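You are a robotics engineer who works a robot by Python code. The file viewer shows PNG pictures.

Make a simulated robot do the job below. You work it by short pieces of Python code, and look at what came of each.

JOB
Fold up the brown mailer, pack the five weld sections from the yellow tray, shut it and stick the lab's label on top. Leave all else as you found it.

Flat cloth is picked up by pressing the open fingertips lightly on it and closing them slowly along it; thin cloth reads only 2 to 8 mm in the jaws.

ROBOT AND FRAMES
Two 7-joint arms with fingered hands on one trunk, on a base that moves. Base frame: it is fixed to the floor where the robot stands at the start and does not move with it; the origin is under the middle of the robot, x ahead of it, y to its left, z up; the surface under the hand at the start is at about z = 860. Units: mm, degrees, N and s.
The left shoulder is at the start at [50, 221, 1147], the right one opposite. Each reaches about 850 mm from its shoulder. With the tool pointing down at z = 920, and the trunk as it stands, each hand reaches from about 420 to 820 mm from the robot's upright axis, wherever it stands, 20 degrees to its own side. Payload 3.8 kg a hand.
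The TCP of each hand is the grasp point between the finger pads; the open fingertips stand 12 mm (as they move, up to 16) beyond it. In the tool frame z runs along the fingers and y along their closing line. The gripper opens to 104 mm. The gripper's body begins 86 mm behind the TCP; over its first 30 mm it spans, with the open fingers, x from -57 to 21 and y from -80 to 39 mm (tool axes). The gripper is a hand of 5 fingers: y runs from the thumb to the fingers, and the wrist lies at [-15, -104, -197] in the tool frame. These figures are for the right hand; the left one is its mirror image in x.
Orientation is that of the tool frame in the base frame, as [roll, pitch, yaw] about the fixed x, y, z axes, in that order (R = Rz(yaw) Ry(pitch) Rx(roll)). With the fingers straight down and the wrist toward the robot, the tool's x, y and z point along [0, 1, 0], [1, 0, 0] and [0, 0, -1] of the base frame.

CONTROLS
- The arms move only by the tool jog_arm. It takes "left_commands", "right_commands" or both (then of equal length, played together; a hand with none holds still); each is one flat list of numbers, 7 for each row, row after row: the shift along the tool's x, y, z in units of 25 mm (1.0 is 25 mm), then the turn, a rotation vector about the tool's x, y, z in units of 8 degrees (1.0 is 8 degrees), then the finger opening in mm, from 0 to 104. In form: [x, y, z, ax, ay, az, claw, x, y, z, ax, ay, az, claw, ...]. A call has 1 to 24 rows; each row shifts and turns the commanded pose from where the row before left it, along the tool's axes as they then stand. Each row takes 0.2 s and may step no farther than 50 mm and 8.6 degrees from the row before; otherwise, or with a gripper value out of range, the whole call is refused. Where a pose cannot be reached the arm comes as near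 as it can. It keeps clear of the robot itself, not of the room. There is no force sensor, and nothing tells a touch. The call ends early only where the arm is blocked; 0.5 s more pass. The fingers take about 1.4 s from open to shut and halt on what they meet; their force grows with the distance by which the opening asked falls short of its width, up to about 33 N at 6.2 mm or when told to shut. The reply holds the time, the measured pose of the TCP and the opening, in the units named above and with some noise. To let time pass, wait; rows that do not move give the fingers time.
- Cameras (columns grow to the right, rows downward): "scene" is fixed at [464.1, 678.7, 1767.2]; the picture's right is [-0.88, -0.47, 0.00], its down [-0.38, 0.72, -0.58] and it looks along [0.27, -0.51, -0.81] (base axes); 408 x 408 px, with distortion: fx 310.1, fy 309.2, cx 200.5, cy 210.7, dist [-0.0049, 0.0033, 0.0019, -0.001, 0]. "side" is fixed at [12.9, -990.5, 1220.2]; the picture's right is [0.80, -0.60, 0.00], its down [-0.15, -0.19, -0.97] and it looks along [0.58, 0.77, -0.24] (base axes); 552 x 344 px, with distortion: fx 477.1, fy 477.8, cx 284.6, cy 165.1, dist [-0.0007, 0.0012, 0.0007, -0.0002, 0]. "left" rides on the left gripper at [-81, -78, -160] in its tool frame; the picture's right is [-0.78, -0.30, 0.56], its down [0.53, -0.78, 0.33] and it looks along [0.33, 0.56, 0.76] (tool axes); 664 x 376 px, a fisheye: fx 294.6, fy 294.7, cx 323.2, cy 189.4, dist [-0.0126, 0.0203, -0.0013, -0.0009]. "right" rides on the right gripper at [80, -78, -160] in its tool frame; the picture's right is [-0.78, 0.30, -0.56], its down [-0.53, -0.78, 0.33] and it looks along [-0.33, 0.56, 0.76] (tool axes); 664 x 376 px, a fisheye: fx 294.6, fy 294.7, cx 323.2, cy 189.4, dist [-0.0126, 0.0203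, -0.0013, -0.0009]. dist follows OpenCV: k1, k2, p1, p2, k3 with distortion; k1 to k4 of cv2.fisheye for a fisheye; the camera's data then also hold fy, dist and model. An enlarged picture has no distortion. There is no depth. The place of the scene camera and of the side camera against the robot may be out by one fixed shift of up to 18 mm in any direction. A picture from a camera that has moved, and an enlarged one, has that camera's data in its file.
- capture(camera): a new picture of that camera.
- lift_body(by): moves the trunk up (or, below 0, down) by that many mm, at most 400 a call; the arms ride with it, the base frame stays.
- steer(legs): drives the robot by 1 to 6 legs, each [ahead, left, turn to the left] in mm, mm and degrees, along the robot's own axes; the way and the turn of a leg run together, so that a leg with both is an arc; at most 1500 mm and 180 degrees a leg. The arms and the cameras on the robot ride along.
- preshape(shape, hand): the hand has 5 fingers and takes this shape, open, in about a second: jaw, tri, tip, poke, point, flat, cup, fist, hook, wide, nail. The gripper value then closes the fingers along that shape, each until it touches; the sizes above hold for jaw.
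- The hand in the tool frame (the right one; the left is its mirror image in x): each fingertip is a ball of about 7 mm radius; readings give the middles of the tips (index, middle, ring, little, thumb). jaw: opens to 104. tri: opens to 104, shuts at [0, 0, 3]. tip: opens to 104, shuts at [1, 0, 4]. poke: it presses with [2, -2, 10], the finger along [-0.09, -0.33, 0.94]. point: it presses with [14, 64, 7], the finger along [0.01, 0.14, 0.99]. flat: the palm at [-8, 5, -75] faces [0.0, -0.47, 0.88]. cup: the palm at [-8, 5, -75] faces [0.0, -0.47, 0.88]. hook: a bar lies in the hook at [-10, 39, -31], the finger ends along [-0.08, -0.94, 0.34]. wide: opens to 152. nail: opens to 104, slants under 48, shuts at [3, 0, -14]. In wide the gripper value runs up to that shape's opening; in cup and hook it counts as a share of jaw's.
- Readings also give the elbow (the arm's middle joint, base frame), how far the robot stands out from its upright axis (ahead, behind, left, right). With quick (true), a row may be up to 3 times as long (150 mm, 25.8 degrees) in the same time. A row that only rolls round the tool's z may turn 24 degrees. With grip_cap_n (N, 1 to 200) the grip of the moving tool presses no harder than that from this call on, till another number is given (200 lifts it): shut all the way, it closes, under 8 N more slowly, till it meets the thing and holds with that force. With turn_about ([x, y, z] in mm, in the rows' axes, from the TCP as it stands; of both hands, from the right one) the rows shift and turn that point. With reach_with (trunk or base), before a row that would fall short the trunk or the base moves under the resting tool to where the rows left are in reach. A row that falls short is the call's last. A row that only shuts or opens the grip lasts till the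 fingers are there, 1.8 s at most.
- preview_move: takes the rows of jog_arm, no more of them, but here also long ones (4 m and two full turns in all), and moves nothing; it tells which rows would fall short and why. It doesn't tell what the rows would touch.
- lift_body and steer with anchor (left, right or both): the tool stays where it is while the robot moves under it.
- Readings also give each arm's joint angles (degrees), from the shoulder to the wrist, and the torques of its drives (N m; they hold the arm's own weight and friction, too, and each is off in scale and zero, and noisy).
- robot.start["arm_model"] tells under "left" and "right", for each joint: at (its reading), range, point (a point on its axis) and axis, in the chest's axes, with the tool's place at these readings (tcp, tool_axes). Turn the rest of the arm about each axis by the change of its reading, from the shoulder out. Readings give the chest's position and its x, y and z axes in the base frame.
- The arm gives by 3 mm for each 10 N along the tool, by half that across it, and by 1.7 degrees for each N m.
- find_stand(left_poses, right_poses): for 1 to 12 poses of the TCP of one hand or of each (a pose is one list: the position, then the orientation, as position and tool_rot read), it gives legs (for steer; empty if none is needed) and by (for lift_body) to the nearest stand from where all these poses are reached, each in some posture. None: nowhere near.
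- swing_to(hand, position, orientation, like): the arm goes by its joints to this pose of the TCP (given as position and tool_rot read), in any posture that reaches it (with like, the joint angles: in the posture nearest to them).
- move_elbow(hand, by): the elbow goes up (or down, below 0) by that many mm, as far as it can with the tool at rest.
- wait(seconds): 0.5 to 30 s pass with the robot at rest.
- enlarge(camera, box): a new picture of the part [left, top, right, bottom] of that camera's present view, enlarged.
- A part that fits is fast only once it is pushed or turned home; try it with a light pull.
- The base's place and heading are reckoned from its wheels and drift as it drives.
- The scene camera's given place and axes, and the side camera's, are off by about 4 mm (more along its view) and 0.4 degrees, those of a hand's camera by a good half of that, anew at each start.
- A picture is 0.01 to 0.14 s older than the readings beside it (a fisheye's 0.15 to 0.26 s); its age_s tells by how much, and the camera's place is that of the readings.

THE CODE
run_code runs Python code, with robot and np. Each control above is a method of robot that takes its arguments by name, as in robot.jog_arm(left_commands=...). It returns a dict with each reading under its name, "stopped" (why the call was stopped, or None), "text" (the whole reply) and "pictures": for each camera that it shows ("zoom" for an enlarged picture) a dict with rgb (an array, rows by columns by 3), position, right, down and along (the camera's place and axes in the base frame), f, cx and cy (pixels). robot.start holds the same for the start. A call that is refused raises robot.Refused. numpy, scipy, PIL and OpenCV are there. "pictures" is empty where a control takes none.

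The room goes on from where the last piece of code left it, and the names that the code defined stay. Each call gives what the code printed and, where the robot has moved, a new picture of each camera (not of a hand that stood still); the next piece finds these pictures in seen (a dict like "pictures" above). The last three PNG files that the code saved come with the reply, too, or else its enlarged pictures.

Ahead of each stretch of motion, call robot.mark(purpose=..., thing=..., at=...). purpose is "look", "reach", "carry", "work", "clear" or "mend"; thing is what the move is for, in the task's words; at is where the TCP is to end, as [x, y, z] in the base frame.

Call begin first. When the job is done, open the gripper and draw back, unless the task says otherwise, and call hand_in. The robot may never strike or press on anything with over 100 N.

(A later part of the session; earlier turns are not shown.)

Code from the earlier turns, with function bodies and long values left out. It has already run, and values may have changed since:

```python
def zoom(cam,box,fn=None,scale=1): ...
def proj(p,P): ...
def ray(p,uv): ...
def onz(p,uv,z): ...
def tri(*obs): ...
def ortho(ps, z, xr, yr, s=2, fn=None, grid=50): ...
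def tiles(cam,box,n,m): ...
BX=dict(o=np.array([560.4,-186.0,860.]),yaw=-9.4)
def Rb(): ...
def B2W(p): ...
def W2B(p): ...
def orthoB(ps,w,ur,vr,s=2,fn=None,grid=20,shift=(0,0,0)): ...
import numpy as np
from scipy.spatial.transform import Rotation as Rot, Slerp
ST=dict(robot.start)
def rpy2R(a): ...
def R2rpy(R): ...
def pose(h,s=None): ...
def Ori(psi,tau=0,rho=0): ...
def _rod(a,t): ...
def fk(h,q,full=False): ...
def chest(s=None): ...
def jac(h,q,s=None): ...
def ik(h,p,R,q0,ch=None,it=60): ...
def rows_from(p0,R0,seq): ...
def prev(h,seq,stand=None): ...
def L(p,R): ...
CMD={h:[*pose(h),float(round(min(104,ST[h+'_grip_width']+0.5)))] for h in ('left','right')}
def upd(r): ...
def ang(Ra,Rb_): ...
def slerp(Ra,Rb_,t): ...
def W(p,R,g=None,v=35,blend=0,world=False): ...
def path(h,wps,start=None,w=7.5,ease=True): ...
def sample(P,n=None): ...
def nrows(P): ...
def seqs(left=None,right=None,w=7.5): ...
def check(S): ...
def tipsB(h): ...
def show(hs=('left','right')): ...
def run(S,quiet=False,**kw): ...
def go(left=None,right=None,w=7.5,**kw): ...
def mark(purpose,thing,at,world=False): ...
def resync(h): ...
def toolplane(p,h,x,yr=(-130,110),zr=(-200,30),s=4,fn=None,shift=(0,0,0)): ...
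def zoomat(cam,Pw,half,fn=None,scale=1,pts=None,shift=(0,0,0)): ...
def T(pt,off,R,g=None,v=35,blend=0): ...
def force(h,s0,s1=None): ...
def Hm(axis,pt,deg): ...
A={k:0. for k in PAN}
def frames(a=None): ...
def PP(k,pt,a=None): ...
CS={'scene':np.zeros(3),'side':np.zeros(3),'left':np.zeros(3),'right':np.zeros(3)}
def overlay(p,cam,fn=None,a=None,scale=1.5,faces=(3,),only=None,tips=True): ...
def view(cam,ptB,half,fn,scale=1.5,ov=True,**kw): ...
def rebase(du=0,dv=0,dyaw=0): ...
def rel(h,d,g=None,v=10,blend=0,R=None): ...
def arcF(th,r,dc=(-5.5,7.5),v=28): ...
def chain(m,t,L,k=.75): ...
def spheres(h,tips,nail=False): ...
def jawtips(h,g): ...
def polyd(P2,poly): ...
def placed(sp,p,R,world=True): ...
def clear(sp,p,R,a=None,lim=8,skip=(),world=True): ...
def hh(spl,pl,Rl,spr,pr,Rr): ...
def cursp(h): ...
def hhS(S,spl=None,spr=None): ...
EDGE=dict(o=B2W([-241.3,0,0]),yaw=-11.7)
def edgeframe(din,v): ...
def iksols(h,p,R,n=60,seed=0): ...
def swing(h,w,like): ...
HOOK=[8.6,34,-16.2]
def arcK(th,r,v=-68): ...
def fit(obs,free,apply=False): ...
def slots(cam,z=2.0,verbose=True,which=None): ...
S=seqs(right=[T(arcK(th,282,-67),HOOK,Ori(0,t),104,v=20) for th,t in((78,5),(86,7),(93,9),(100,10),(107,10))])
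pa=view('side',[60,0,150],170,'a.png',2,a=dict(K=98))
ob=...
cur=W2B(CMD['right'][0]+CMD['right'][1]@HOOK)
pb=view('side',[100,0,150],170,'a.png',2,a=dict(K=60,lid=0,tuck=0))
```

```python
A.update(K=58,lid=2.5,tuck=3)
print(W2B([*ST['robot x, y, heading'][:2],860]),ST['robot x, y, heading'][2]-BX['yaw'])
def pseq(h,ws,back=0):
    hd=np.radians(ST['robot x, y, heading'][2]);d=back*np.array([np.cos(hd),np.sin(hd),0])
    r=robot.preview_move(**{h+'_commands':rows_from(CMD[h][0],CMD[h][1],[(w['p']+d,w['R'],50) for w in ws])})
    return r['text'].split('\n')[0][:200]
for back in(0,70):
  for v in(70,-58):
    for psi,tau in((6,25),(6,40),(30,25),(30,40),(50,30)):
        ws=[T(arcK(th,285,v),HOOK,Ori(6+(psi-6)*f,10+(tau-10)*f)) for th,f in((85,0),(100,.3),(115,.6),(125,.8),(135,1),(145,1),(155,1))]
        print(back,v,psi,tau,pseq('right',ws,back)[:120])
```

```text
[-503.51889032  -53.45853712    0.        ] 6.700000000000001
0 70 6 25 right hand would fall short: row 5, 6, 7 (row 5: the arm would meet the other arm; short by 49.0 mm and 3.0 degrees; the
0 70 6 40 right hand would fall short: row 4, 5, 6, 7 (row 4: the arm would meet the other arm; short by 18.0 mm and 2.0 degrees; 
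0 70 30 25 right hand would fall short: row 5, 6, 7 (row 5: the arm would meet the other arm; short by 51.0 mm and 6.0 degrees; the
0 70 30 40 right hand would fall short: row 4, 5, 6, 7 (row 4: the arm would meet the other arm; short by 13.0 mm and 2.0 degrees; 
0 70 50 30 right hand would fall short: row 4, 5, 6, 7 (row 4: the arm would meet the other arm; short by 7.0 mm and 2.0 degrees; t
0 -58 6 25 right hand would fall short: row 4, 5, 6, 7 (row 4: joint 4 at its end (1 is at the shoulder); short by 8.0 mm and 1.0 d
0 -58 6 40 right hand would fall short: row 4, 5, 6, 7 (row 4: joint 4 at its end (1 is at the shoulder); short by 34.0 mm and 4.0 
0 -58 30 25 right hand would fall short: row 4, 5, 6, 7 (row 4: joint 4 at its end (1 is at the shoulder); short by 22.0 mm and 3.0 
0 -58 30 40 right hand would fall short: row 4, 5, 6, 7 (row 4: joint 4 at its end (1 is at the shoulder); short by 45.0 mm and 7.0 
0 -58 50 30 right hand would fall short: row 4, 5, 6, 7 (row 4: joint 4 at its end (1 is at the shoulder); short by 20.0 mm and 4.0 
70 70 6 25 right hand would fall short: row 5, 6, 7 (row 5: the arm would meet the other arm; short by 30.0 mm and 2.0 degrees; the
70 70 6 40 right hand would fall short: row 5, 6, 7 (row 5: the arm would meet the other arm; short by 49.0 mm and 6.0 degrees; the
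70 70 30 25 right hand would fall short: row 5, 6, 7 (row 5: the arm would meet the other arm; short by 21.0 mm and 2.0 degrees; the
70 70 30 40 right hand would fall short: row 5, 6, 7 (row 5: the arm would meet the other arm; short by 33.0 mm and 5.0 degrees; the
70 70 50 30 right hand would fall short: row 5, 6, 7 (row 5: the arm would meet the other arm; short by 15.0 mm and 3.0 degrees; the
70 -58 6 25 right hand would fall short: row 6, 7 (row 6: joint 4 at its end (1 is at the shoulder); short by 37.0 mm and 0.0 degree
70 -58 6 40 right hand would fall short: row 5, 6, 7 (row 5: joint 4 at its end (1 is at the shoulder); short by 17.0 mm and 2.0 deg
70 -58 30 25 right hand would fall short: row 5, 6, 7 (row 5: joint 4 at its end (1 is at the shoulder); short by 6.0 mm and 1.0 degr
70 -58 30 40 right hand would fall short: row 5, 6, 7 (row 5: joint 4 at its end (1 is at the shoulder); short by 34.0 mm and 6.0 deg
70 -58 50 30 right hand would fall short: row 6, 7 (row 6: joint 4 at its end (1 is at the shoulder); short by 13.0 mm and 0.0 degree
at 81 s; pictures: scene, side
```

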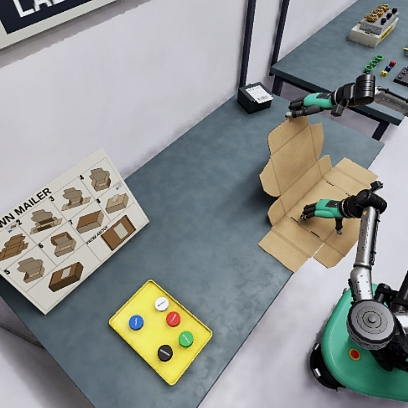

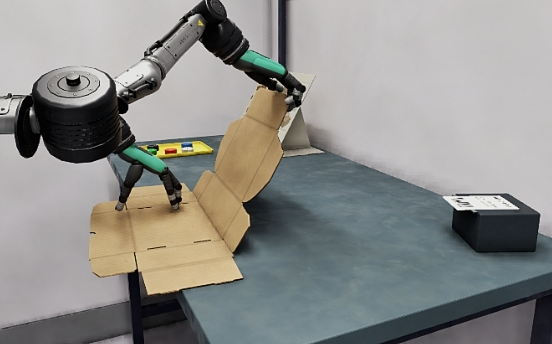

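```python
mark('reach','brown mailer: hold the base with the flat hand',[-85,-35,10])
S=seqs(left=[rel('left',[-3,0,25],v=12,blend=12),W([-92,-32,48],Ori(-8,15),104,v=30)])
check(S);print(hhS(S));r=run(S)
r=upd(robot.preshape(shape='flat',hand='left'));print(ST['left_fingertips'],ST['left_grip_width']);show(['left'])
for cam in('left','side','scene'): slots(cam)
view('side',[-40,0,100],170,'a.png',2)
```

```text
left 7 rows: every row is in reach
(182.9, 'wrist', 'cam', 1)
t 83.0
left tcpB [-91.1 -32.9  52.3] err [ 0.9 -0.9  4.3] rot 0.8 g 103.2 q [70, 32, -83, 133, 15, -91, 78]
   tips [[-36.4, -46.7, 64.8], [-31.7, -29.8, 64.8], [-30.3, -12.9, 68.6], [-37.6, 2.7, 85.6], [-147.6, -25.1, 34.0]]
[[-11.4, 92.2, -19.9], [11.7, 101.7, -15.2], [31.8, 97.5, -22.9], [52.9, 71.2, -31.4], [-45.3, 53.8, -45.7]] 96.0
left tcpB [-91.2 -32.8  51.2] err [ 0.8 -0.8  3.2] rot 0.8 g 96.0 q [70, 32, -83, 133, 15, -91, 78]
   tips [[-10.1, -55.4, 95.3], [3.3, -33.9, 93.4], [-0.1, -13.1, 99.7], [-24.7, 11.5, 100.8], [-58.2, -83.1, 109.7]]
left {(-42, 116.9): (np.float64(-3.3), np.float64(0.0)), (-42, -116.9): (np.float64(-1.5), np.float64(-0.6))}
side {(42, 116.9): (np.float64(-1.9), np.float64(0.4)), (-42, 116.9): (np.float64(-1.2), np.float64(0.0)), (42, -116.9): (np.float64(-0.3), np.float64(0.5)), (-42, -116.9): (np.float64(0.7), np.float64(-0.6))}
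scene {(42, 116.9): (np.float64(-0.4), np.float64(0.6)), (-42, 116.9): (np.float64(-0.4), np.float64(1.2))}
at 84 s; pictures: scene, left, side, a.png
```

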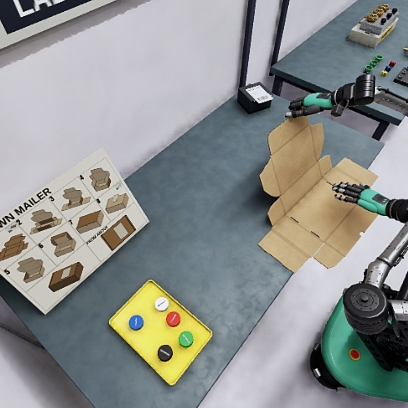

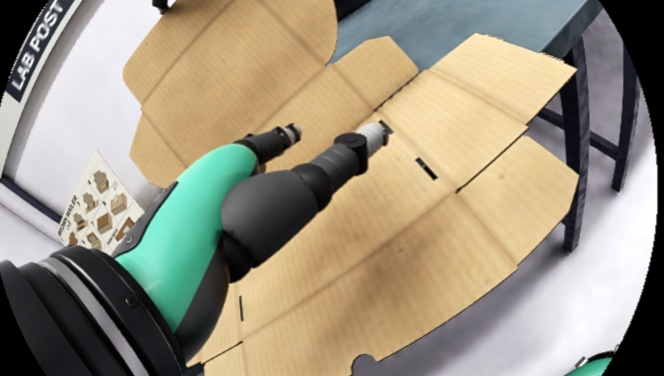

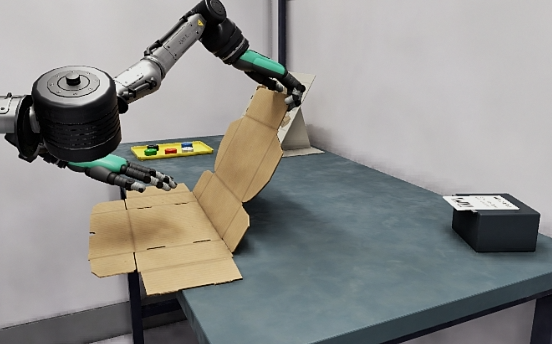

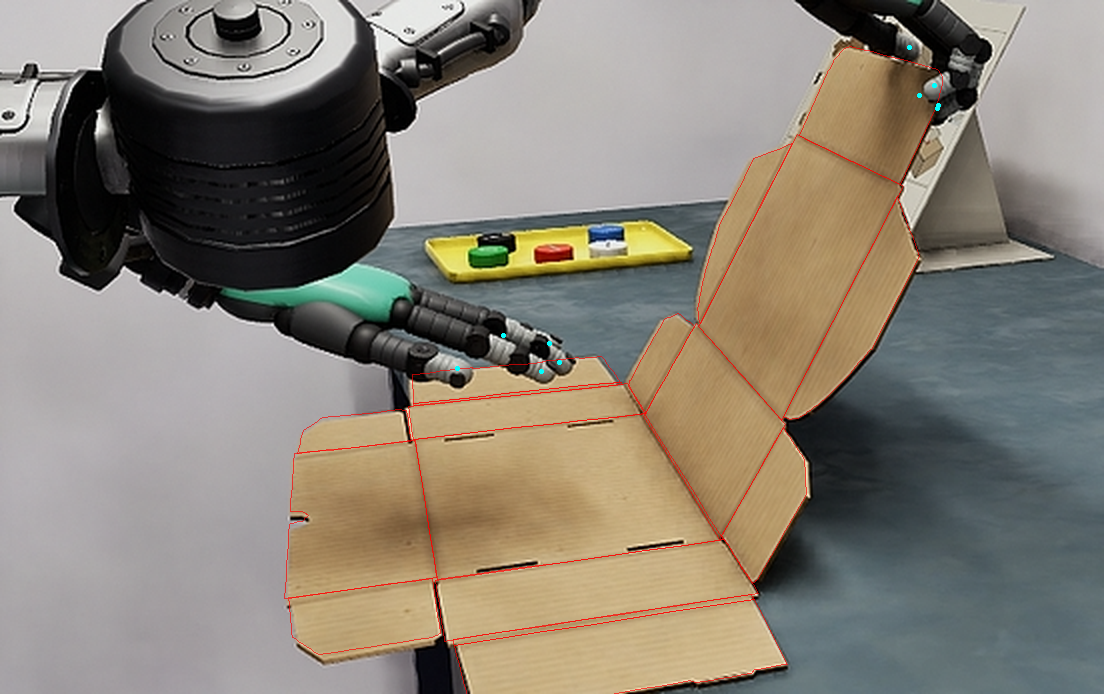

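```python
def avgpose(h,n=6):
    P=[];Q=[]
    for i in range(n):
        r=robot.capture(camera='side');P.append(r[h+'_position']);Q.append(r[h+'_tool_rot'])
    return np.mean(P,0),Rot.from_euler('xyz',Q,degrees=True).mean().as_matrix(),np.std(P,0)
def resync(h,bias=(0,0,0)):
    try: p,R,s=avgpose(h)
    except KeyError: (p,R),s=pose(h),None
    print('resync',h,((p-CMD[h][0])@Rb()).round(1),round(ang(R,CMD[h][1]),2),s);CMD[h][0]=p-np.array(bias);CMD[h][1]=R
resync('left',(0,0,-1));resync('right')
FLAT_L=[11.7,101.7,-15.2]
mark('reach','brown mailer: hold the base with the flat hand',[-74,-45,-43])
tq0=dict(ST)
S=seqs(left=[T([20,-52,18],FLAT_L,Ori(-8,15),104,v=22,blend=6),T([20,-52,-1],FLAT_L,Ori(-8,15),104,v=6)])
check(S);r=run(S);print(force('left',tq0),ST['left_fingertips'])
view('side',[-40,0,100],170,'a.png',2)
```

```text
resync left [ 0.8 -0.8  3.2] 0.77 None
resync right [2.9 1.9 1.4] 0.35 None
left 8 rows: every row is in reach
t 86.0
left tcpB [-74.4 -51.5 -42.2] err [ 0.6 -1.  -0.2] rot 1.0 g 0.0 q [64, 28, -92, 121, 3, -81, 82]
   tips [[8.7, -75.9, 8.2], [23.1, -54.9, 7.0], [16.6, -32.4, 6.9], [-7.7, -6.4, 8.8], [-38.8, -96.9, 19.3]]
(array([0.4, 0.2, 3.9]), array([-2.5 ,  0.4 , -0.56, -0.71,  0.7 , -0.25, -0.06])) [[-12.3, 96.3, -24.9], [10.4, 106.8, -20.5], [31.8, 97.5, -22.9], [54.2, 71.4, -32.3], [-39.7, 57.0, -47.9]]
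at 86 s; pictures: scene, left, side, a.png
```

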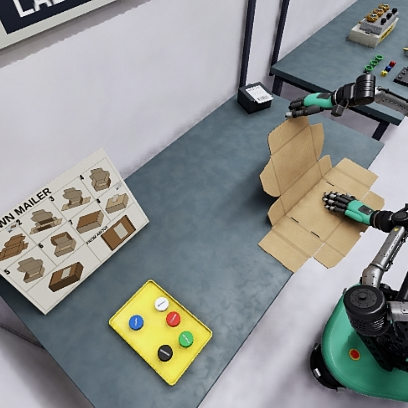

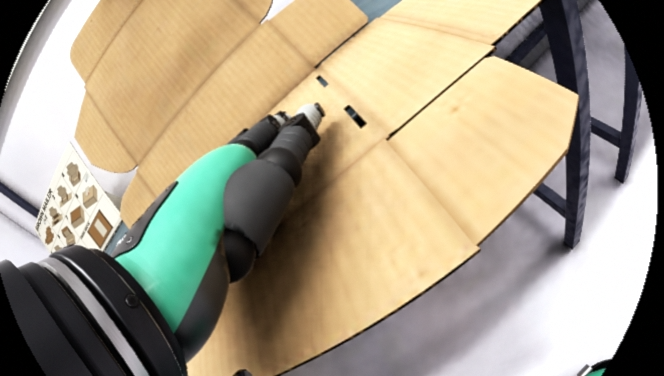

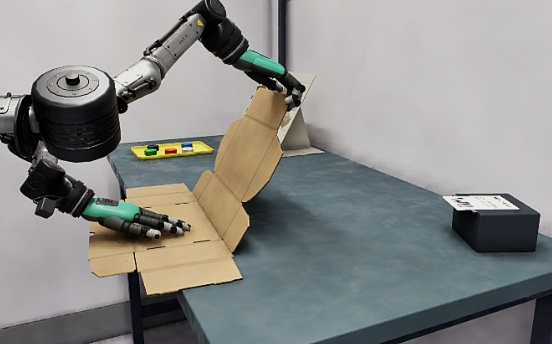

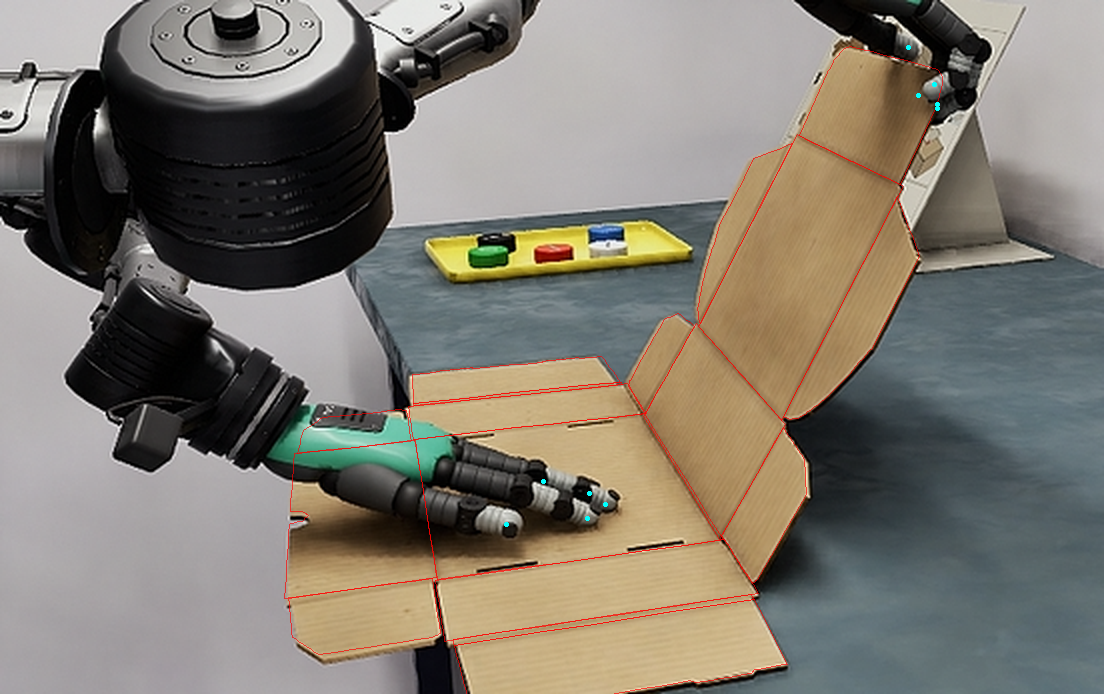

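```python
mark('work','brown mailer: back wall',arcK(92,283,-60))
S=seqs(left=[rel('left',[0,0,-6],v=3)]);r=run(S);print(force('left',tq0),ST['left_fingertips'])
S=seqs(right=[T(arcK(th,283,-60),HOOK,Ori(3,t),104,v=22) for th,t in((68,8),(76,9),(84,10),(92,12))])
check(S);r=run(S)
pl0,pr0=pose('left'),pose('right')
r=upd(robot.steer(legs=[[-110,0,0]],anchor='both'));print(r['stopped'],W2B([*ST['robot x, y, heading'][:2],860]),ST['robot x, y, heading'][2]-BX['yaw']);show()
for cam in('left','right','side','scene'): slots(cam)
view('side',[0,0,130],190,'a.png',2,a=dict(K=85,lid=7,tuck=5))
```

```text
t 86.9
left tcpB [-75.5 -51.6 -45.2] err [-0.5 -1.1  2.8] rot 1.6 g 0.0 q [64, 28, -92, 120, 2, -80, 83]
   tips [[7.8, -74.5, 7.9], [23.0, -54.5, 8.1], [16.5, -31.6, 8.9], [-7.5, -6.9, 8.9], [-40.6, -96.8, 16.9]]
(array([ 2.5, -0.2,  4.6]), array([-2.88,  0.39, -2.11, -0.36,  1.17, -0.2 , -0.07])) [[-10.8, 97.3, -26.4], [11.1, 109.1, -23.1], [32.9, 100.0, -26.6], [53.9, 73.9, -34.3], [-39.7, 57.0, -47.9]]
right 8 rows: every row is in reach
t 89.0
right tcpB [ 46.2 -72.1 261.4] err [-2.5 -1.9 -0.3] rot 0.1 g 39.8 q [90, 32, -56, 110, 44, -103, 61]
   tips [[74.8, -61.8, 283.8], [80.6, -80.8, 279.4], [73.8, -98.9, 282.9], [62.9, -118.5, 296.2], [81.7, -21.1, 311.6]]
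None [-610.3606413   -62.24831796    0.        ] 6.200000000000001
left tcpB [-70.4 -52.4 -42.2] err [ 4.6 -1.9  5.8] rot 2.2 g 95.9 q [69, 25, -87, 102, 10, -66, 76]
   tips [[10.9, -76.6, 10.3], [26.0, -55.2, 9.1], [21.0, -33.3, 14.1], [-2.3, -6.4, 14.9], [-36.1, -97.6, 20.3]]
right tcpB [ 50.3 -71.7 262.4] err [ 1.6 -1.6  0.7] rot 0.1 g 39.8 q [94, 24, -59, 83, 41, -89, 50]
   tips [[78.9, -61.3, 284.8], [84.7, -80.4, 280.4], [77.9, -98.5, 283.9], [67.0, -118.1, 297.3], [85.9, -20.6, 312.5]]
left {(42, -116.9): (np.float64(2.8), np.float64(1.4)), (-42, -116.9): (np.float64(2.1), np.float64(1.3))}
right {(42, 116.9): (np.float64(2.2), np.float64(1.2)), (-42, 116.9): (np.float64(2.5), np.float64(1.0)), (42, -116.9): (np.float64(2.7), np.float64(1.7))}
side {(42, 116.9): (np.float64(-1.9), np.float64(-0.1)), (42, -116.9): (np.float64(-0.3), np.float64(0.2)), (-42, -116.9): (np.float64(0.9), np.float64(-0.8))}
scene {(42, 116.9): (np.float64(-0.4), np.float64(0.7)), (-42, 116.9): (np.float64(-0.4), np.float64(1.2)), (42, -116.9): (np.float64(-0.9), np.float64(-1.5))}
at 92 s; pictures: scene, right, left, side, a.png
```

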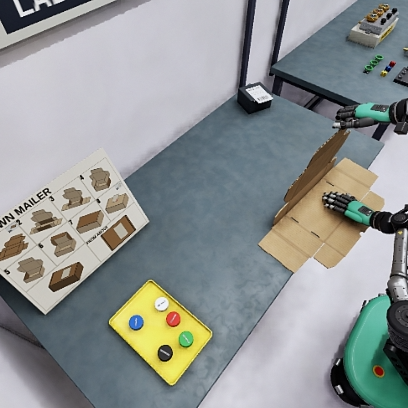

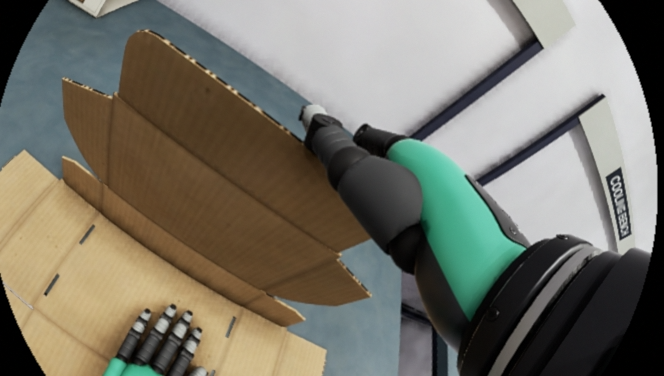

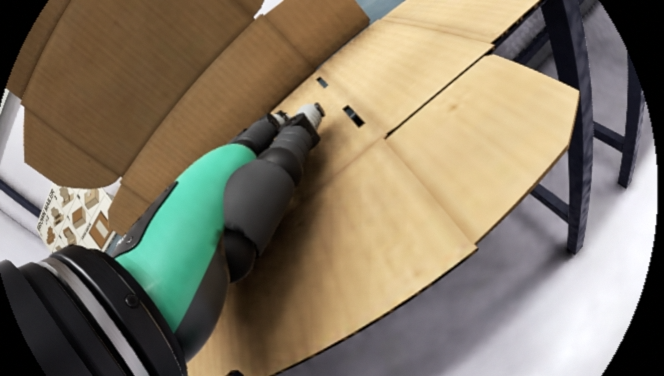

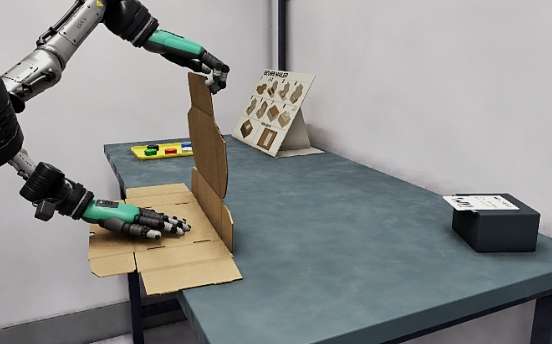

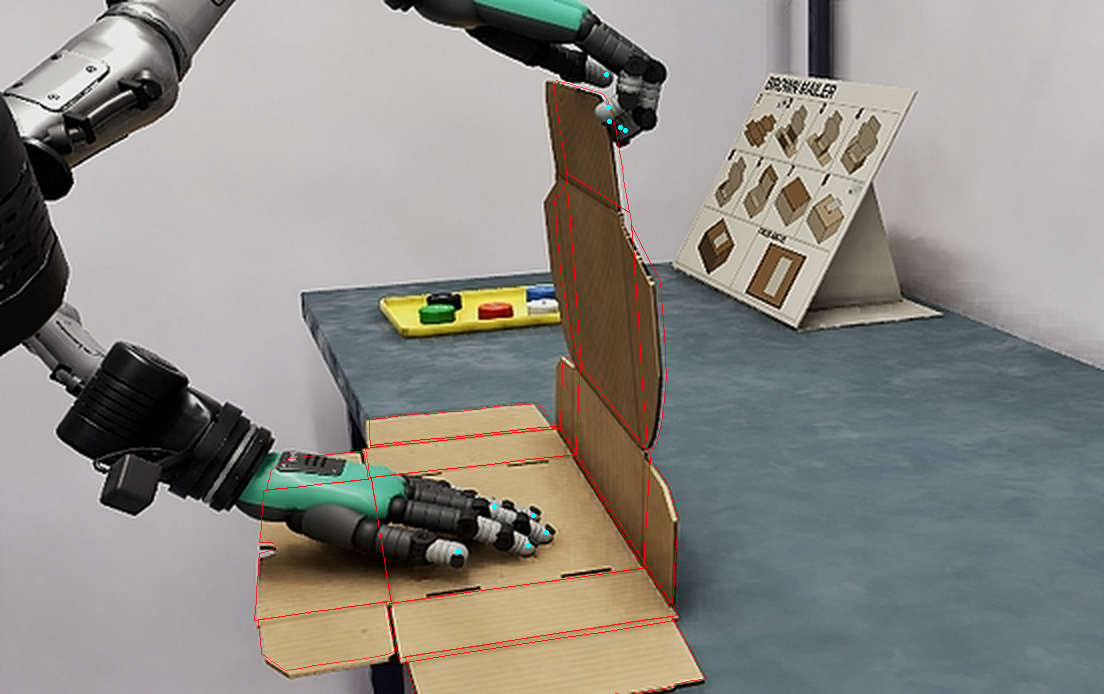

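```python
rebase(2.5,1.3,0.3);CS['side']=CS['side']+Rb()@[-3,-1.3,0];CS['scene']=CS['scene']+Rb()@[-3,-1,0]
resync('left');resync('right')
mark('work','brown mailer: back wall',arcK(140,283,-60))
r=go(left=[rel('left',[0,0,-5],v=3)]);print(ST['left_fingertips'])
S=seqs(right=[T(arcK(th,283,-62),HOOK,Ori(3,t),104,v=22) for th,t in((99,14),(106,17),(113,20),(120,22),(127,24),(133,25),(139,25))])
check(S);print(hhS(S),clear(cursp('left'),*pose('left'),a=dict(K=131,lid=9,tuck=5),lim=30,skip=('base','F','oR','eFR')))
```

```text
{'o': array([ 385.07320277, -112.18736839,  860.        ]), 'yaw': -16.3}
resync left [ 4.6 -1.9  5.8] 2.21 None
resync right [ 1.5 -1.6  0.7] 0.14 None
t 93.3
left tcpB [-72.4 -53.4 -43. ] err [ 0.8 -0.1  4.2] rot 1.5 g 0.0 q [68, 25, -88, 102, 7, -65, 78]
   tips [[7.4, -77.8, 11.7], [22.2, -55.9, 8.1], [17.6, -34.5, 15.6], [-5.6, -7.5, 15.7], [-40.0, -98.5, 20.5]]
[[-12.3, 95.7, -25.4], [11.5, 105.4, -18.2], [32.0, 100.5, -27.7], [55.3, 75.0, -36.4], [-39.7, 57.0, -47.9]]
right 12 rows: every row is in reach
(72.2, 'wrist', 'th1', 11) {'K:ring3': 29.0, 'z0:mid3': 1.1}
at 93 s; pictures: scene, left, side
```

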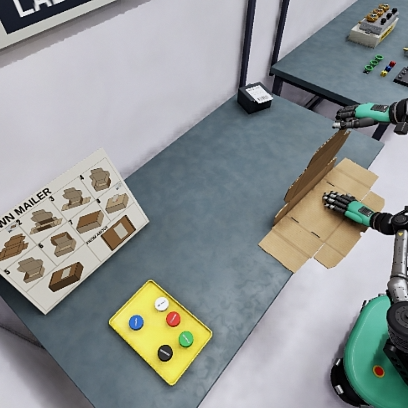

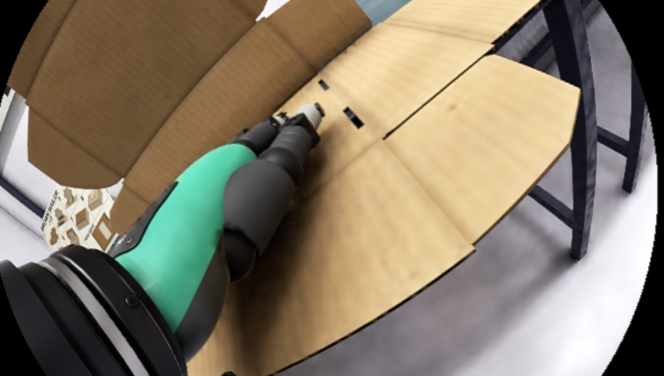

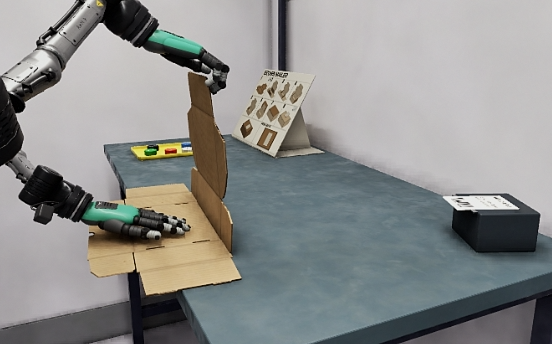

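```python
r=run(S);show(['left'])
pa=view('side',[-40,0,110],190,'a.png',2,a=dict(K=130,lid=9,tuck=5))
view('scene',[-40,0,80],100,'b.png',2,a=dict(K=130,lid=9,tuck=5))
```

```text
t 96.9
right tcpB [-152.4  -71.5  163.1] err [-0.4  0.4 -1.4] rot 0.4 g 39.7 q [77, 38, -70, 138, 19, -105, 80]
   tips [[-130.5, -62.2, 192.1], [-123.1, -80.5, 188.5], [-130.7, -98.6, 190.1], [-144.4, -118.3, 200.3], [-129.2, -21.2, 220.7]]
left tcpB [-72.4 -53.2 -45.3] err [0.8 0.1 1.9] rot 1.4 g 0.0 q [68, 25, -88, 102, 7, -65, 78]
   tips [[8.6, -77.6, 10.2], [21.8, -56.2, 8.0], [17.8, -34.1, 13.1], [-5.5, -7.1, 13.2], [-39.8, -98.1, 18.2]]
at 97 s; pictures: scene, right, side, a.png, b.png
```

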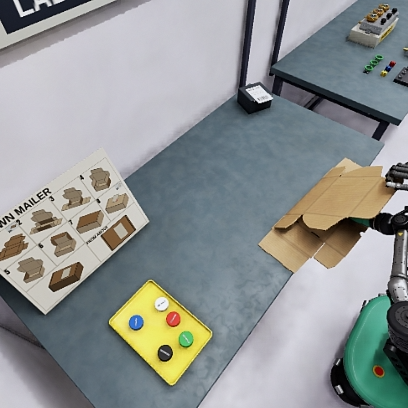

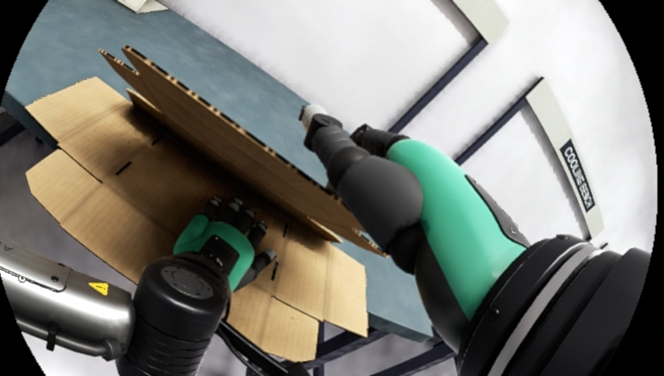

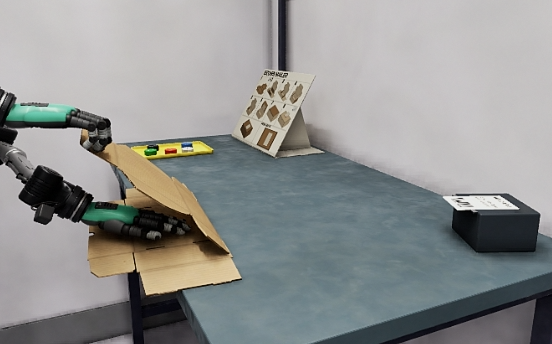

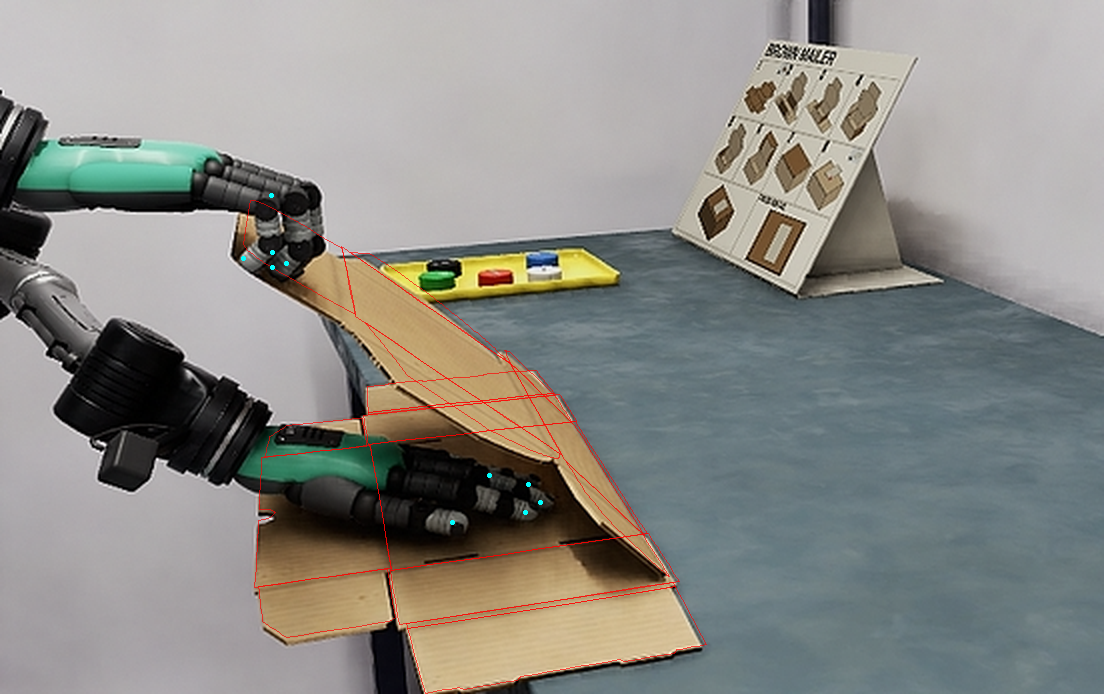

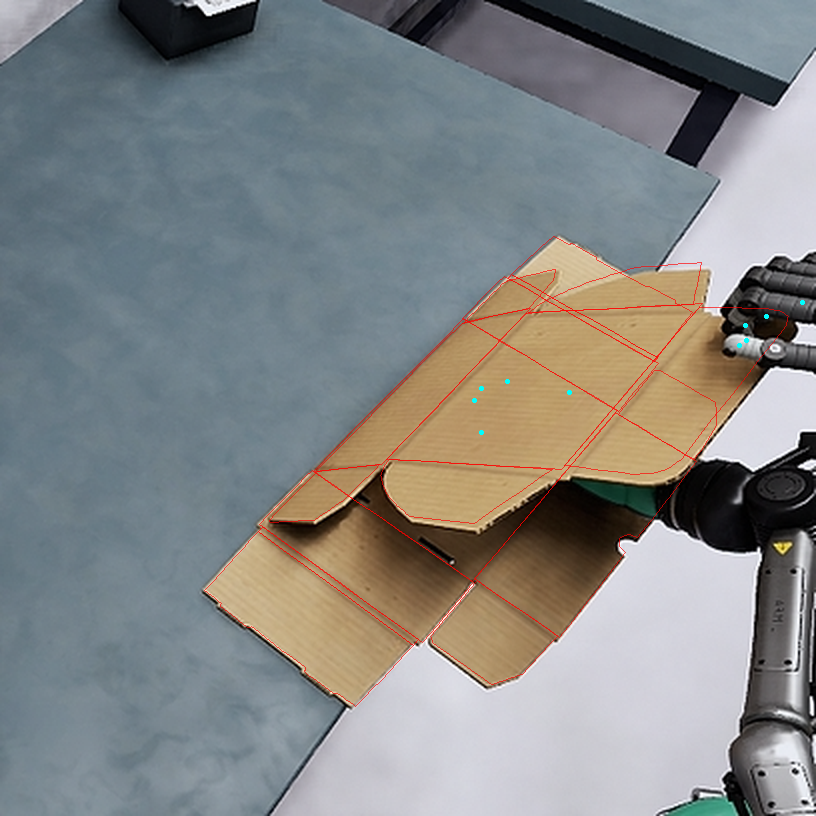

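```python
S=seqs(right=[T(arcK(th,286,-62),HOOK,Ori(3,t),104,v=32) for th,t in((130,24),(120,22),(110,18),(100,14),(90,12),(83,10))])
check(S);r=run(S)
pa=view('side',[40,0,150],170,'a.png',2,a=dict(K=88,lid=3,tuck=3))
view('side',tipsB('right')[0],40,'b.png',1.5,a=dict(K=88,lid=3,tuck=3))
```

```text
right 10 rows: every row is in reach
t 99.4
right tcpB [ 92.1 -74.4 262.1] err [-0.5 -2.2 -0.4] rot 0.3 g 39.7 q [96, 17, -58, 67, 41, -83, 42]
   tips [[120.7, -64.5, 284.3], [127.1, -82.9, 279.0], [120.5, -101.0, 282.8], [110.1, -120.7, 296.4], [129.1, -23.1, 311.0]]
at 99 s; pictures: scene, right, side, a.png, b.png
```

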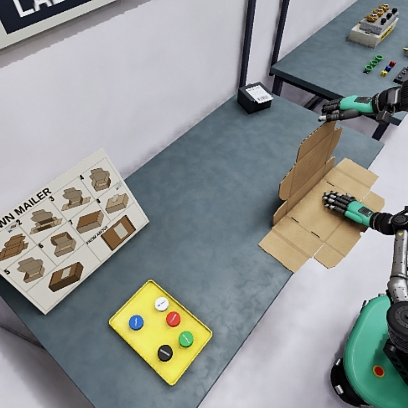

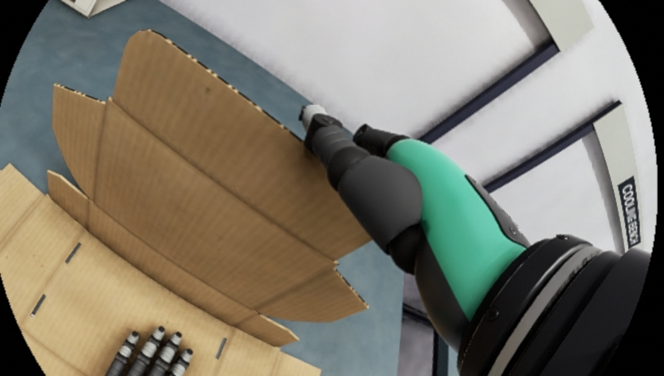

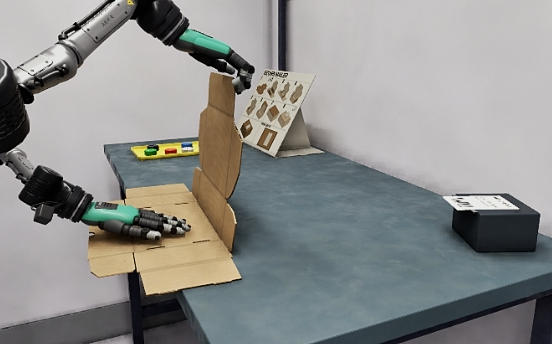

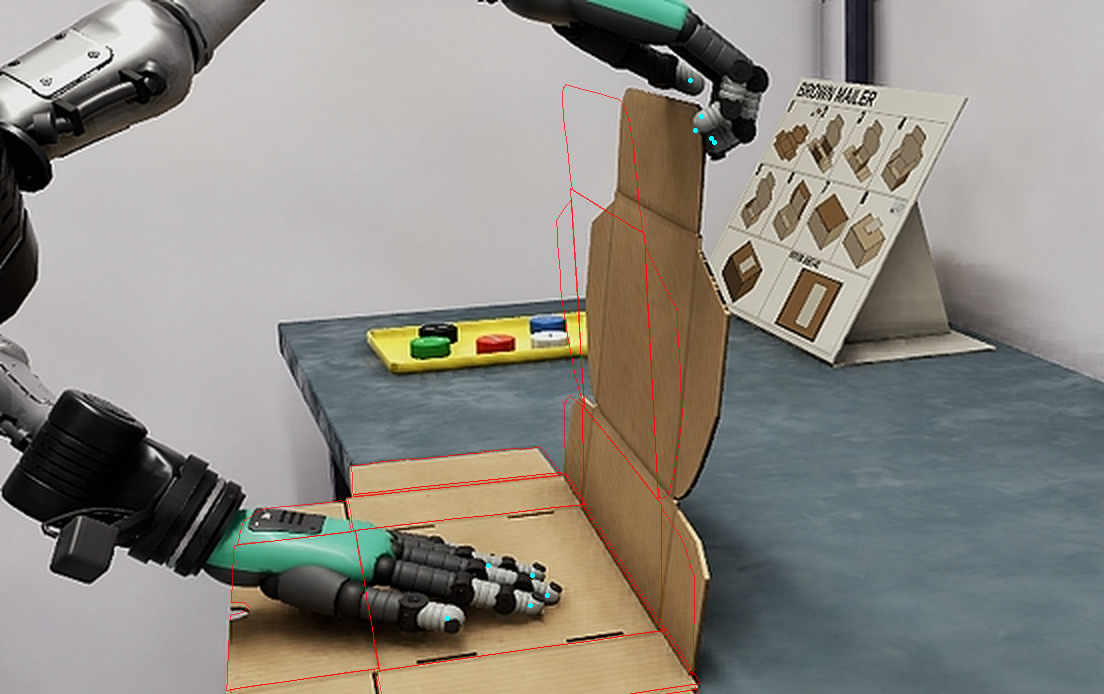

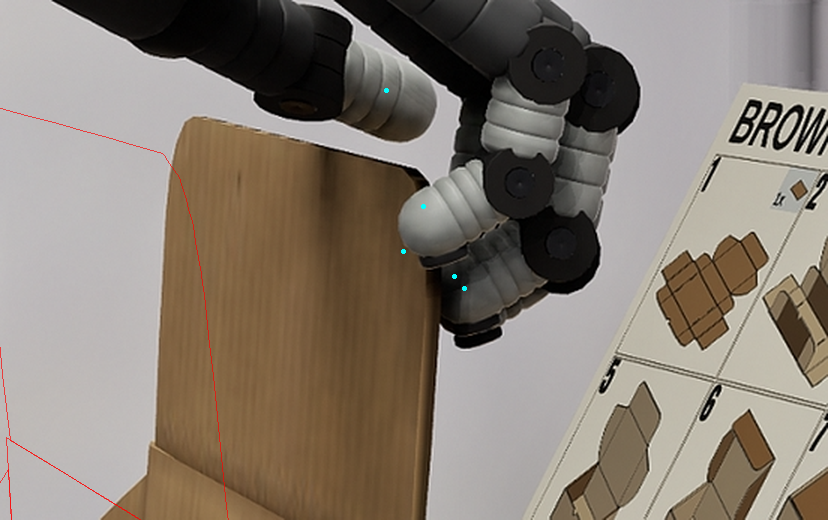

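```python
p1=view('side',[90,-120,50],45,'a.png',2,a=dict(K=80,lid=2.5,tuck=3),tips=False,faces=(0,3))
p2=view('side',[110,-110,250],50,'b.png',2,a=dict(K=80,lid=2.5,tuck=3),tips=False,faces=(0,3))
p3=view('scene',[100,60,140],60,'c.png',2.5,a=dict(K=80,lid=2.5,tuck=3),tips=False,faces=(0,3))
```

```text
at 99 s; pictures: a.png, b.png, c.png
```

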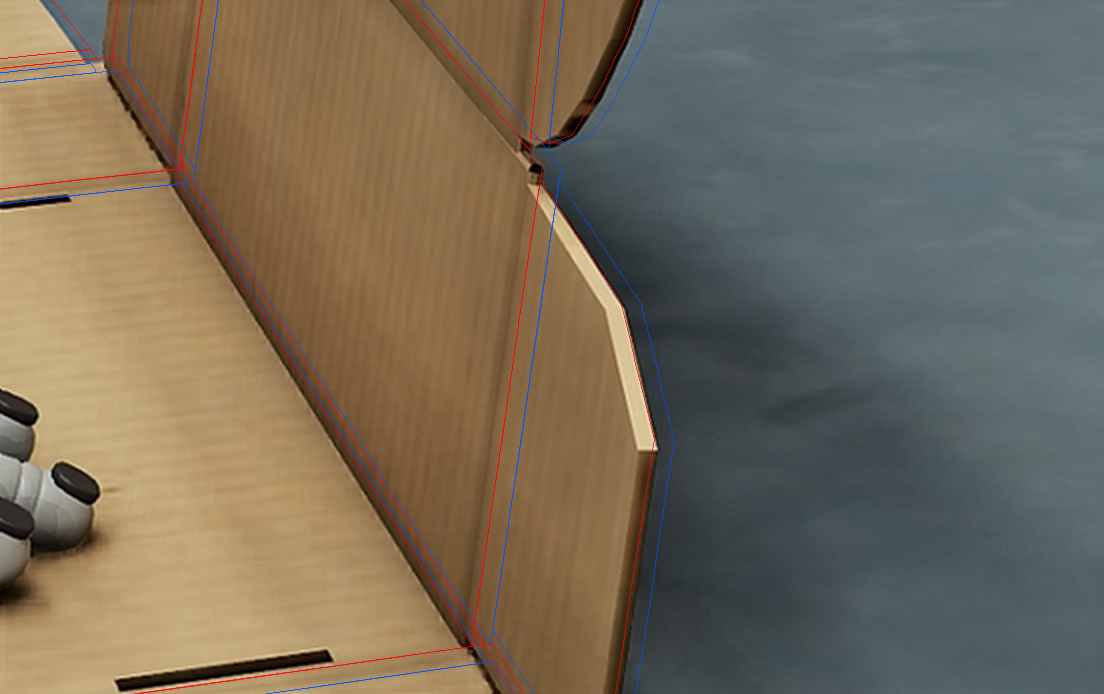

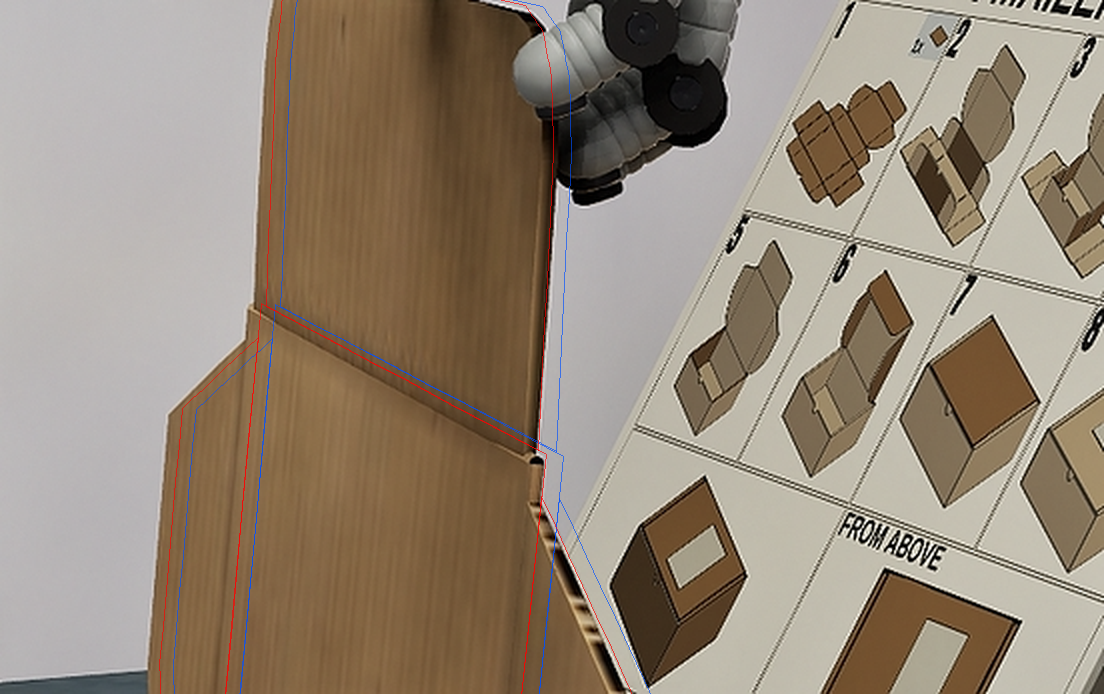

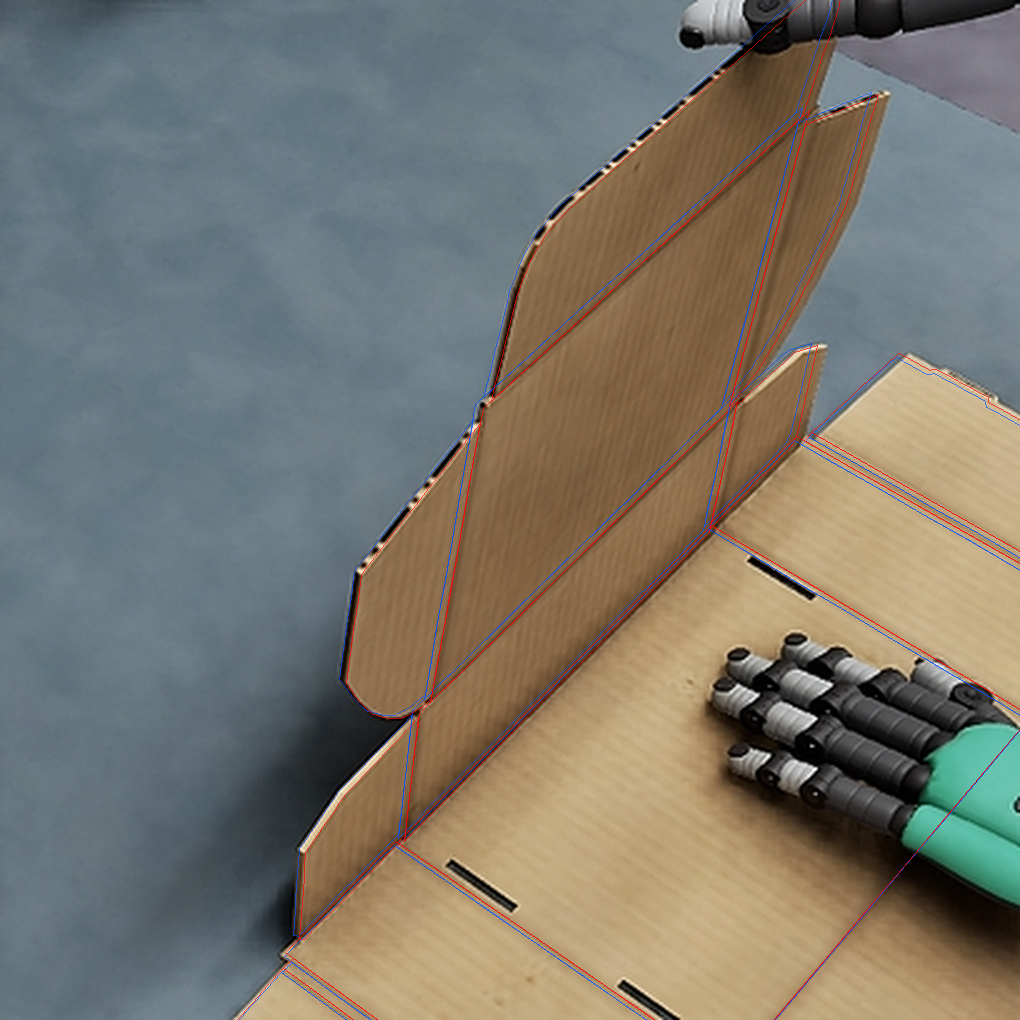

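```python
A.update(K=80,lid=2,tuck=2.5)
def uedge(v):
    e0=W2B(EDGE['o']+EDGE.get('drift',0));a=np.radians(EDGE['yaw']-BX['yaw']);return e0[0]-(v-e0[1])*np.tan(a)
EDGE['drift']=np.array([5.,-4,0]);print([round(uedge(v),1) for v in(-285,0,285)])
mark('reach','brown mailer: hold the left side flap',[2,243,14])
S=seqs(left=[rel('left',[-8,0,35],v=18,blend=18),W([-70,120,35],Ori(-18,8),104,v=40,blend=60),W([-20,243,50],Ori(-25,1),104,v=40)],
       right=[T(arcK(76,286,-60),HOOK,Ori(3,14),104,v=10),T(arcK(70,286,-55),HOOK,Ori(3,18),104,v=10)])
check(S);print([clear(cursp('left'),*s[:2],lim=15) for s in S['left'][2::2]])
r=run(S)
r=upd(robot.preshape(shape='jaw',hand='left'));resync('left',(0,0,-1))
pa=view('side',[60,0,150],170,'a.png',2,a=dict(K=75,lid=1,tuck=2))
view('side',tipsB('right')[0],40,'b.png',1.5,a=dict(K=75,lid=1,tuck=2))
```

```text
[np.float64(-25.1), np.float64(-48.1), np.float64(-71.0)]
left 11 rows: every row is in reach
right 11 rows: every row is in reach
[{}, {}, {}, {}, {'eKL:mid3': 11.1}]
t 102.7
left tcpB [-21.6 244.   48.4] err [-1.6  1.  -1.6] rot 0.1 g 0.0 q [86, 55, -80, 85, 85, -52, -3]
   tips [[61.6, 191.5, 76.7], [78.2, 208.9, 69.7], [82.5, 230.8, 78.0], [69.1, 262.7, 86.2], [12.4, 184.3, 97.4]]
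right tcpB [158.8 -65.5 240.4] err [ 0.3 -0.5 -1. ] rot 0.1 g 39.7 q [96, 12, -61, 53, 36, -67, 41]
   tips [[184.1, -55.9, 266.4], [191.1, -74.2, 261.9], [183.9, -92.4, 264.6], [171.7, -112.0, 276.6], [188.7, -14.7, 294.3]]
resync left [-1.7  1.1 -1.7] 0.1 None
at 104 s; pictures: scene, right, left, side, a.png, b.png
```

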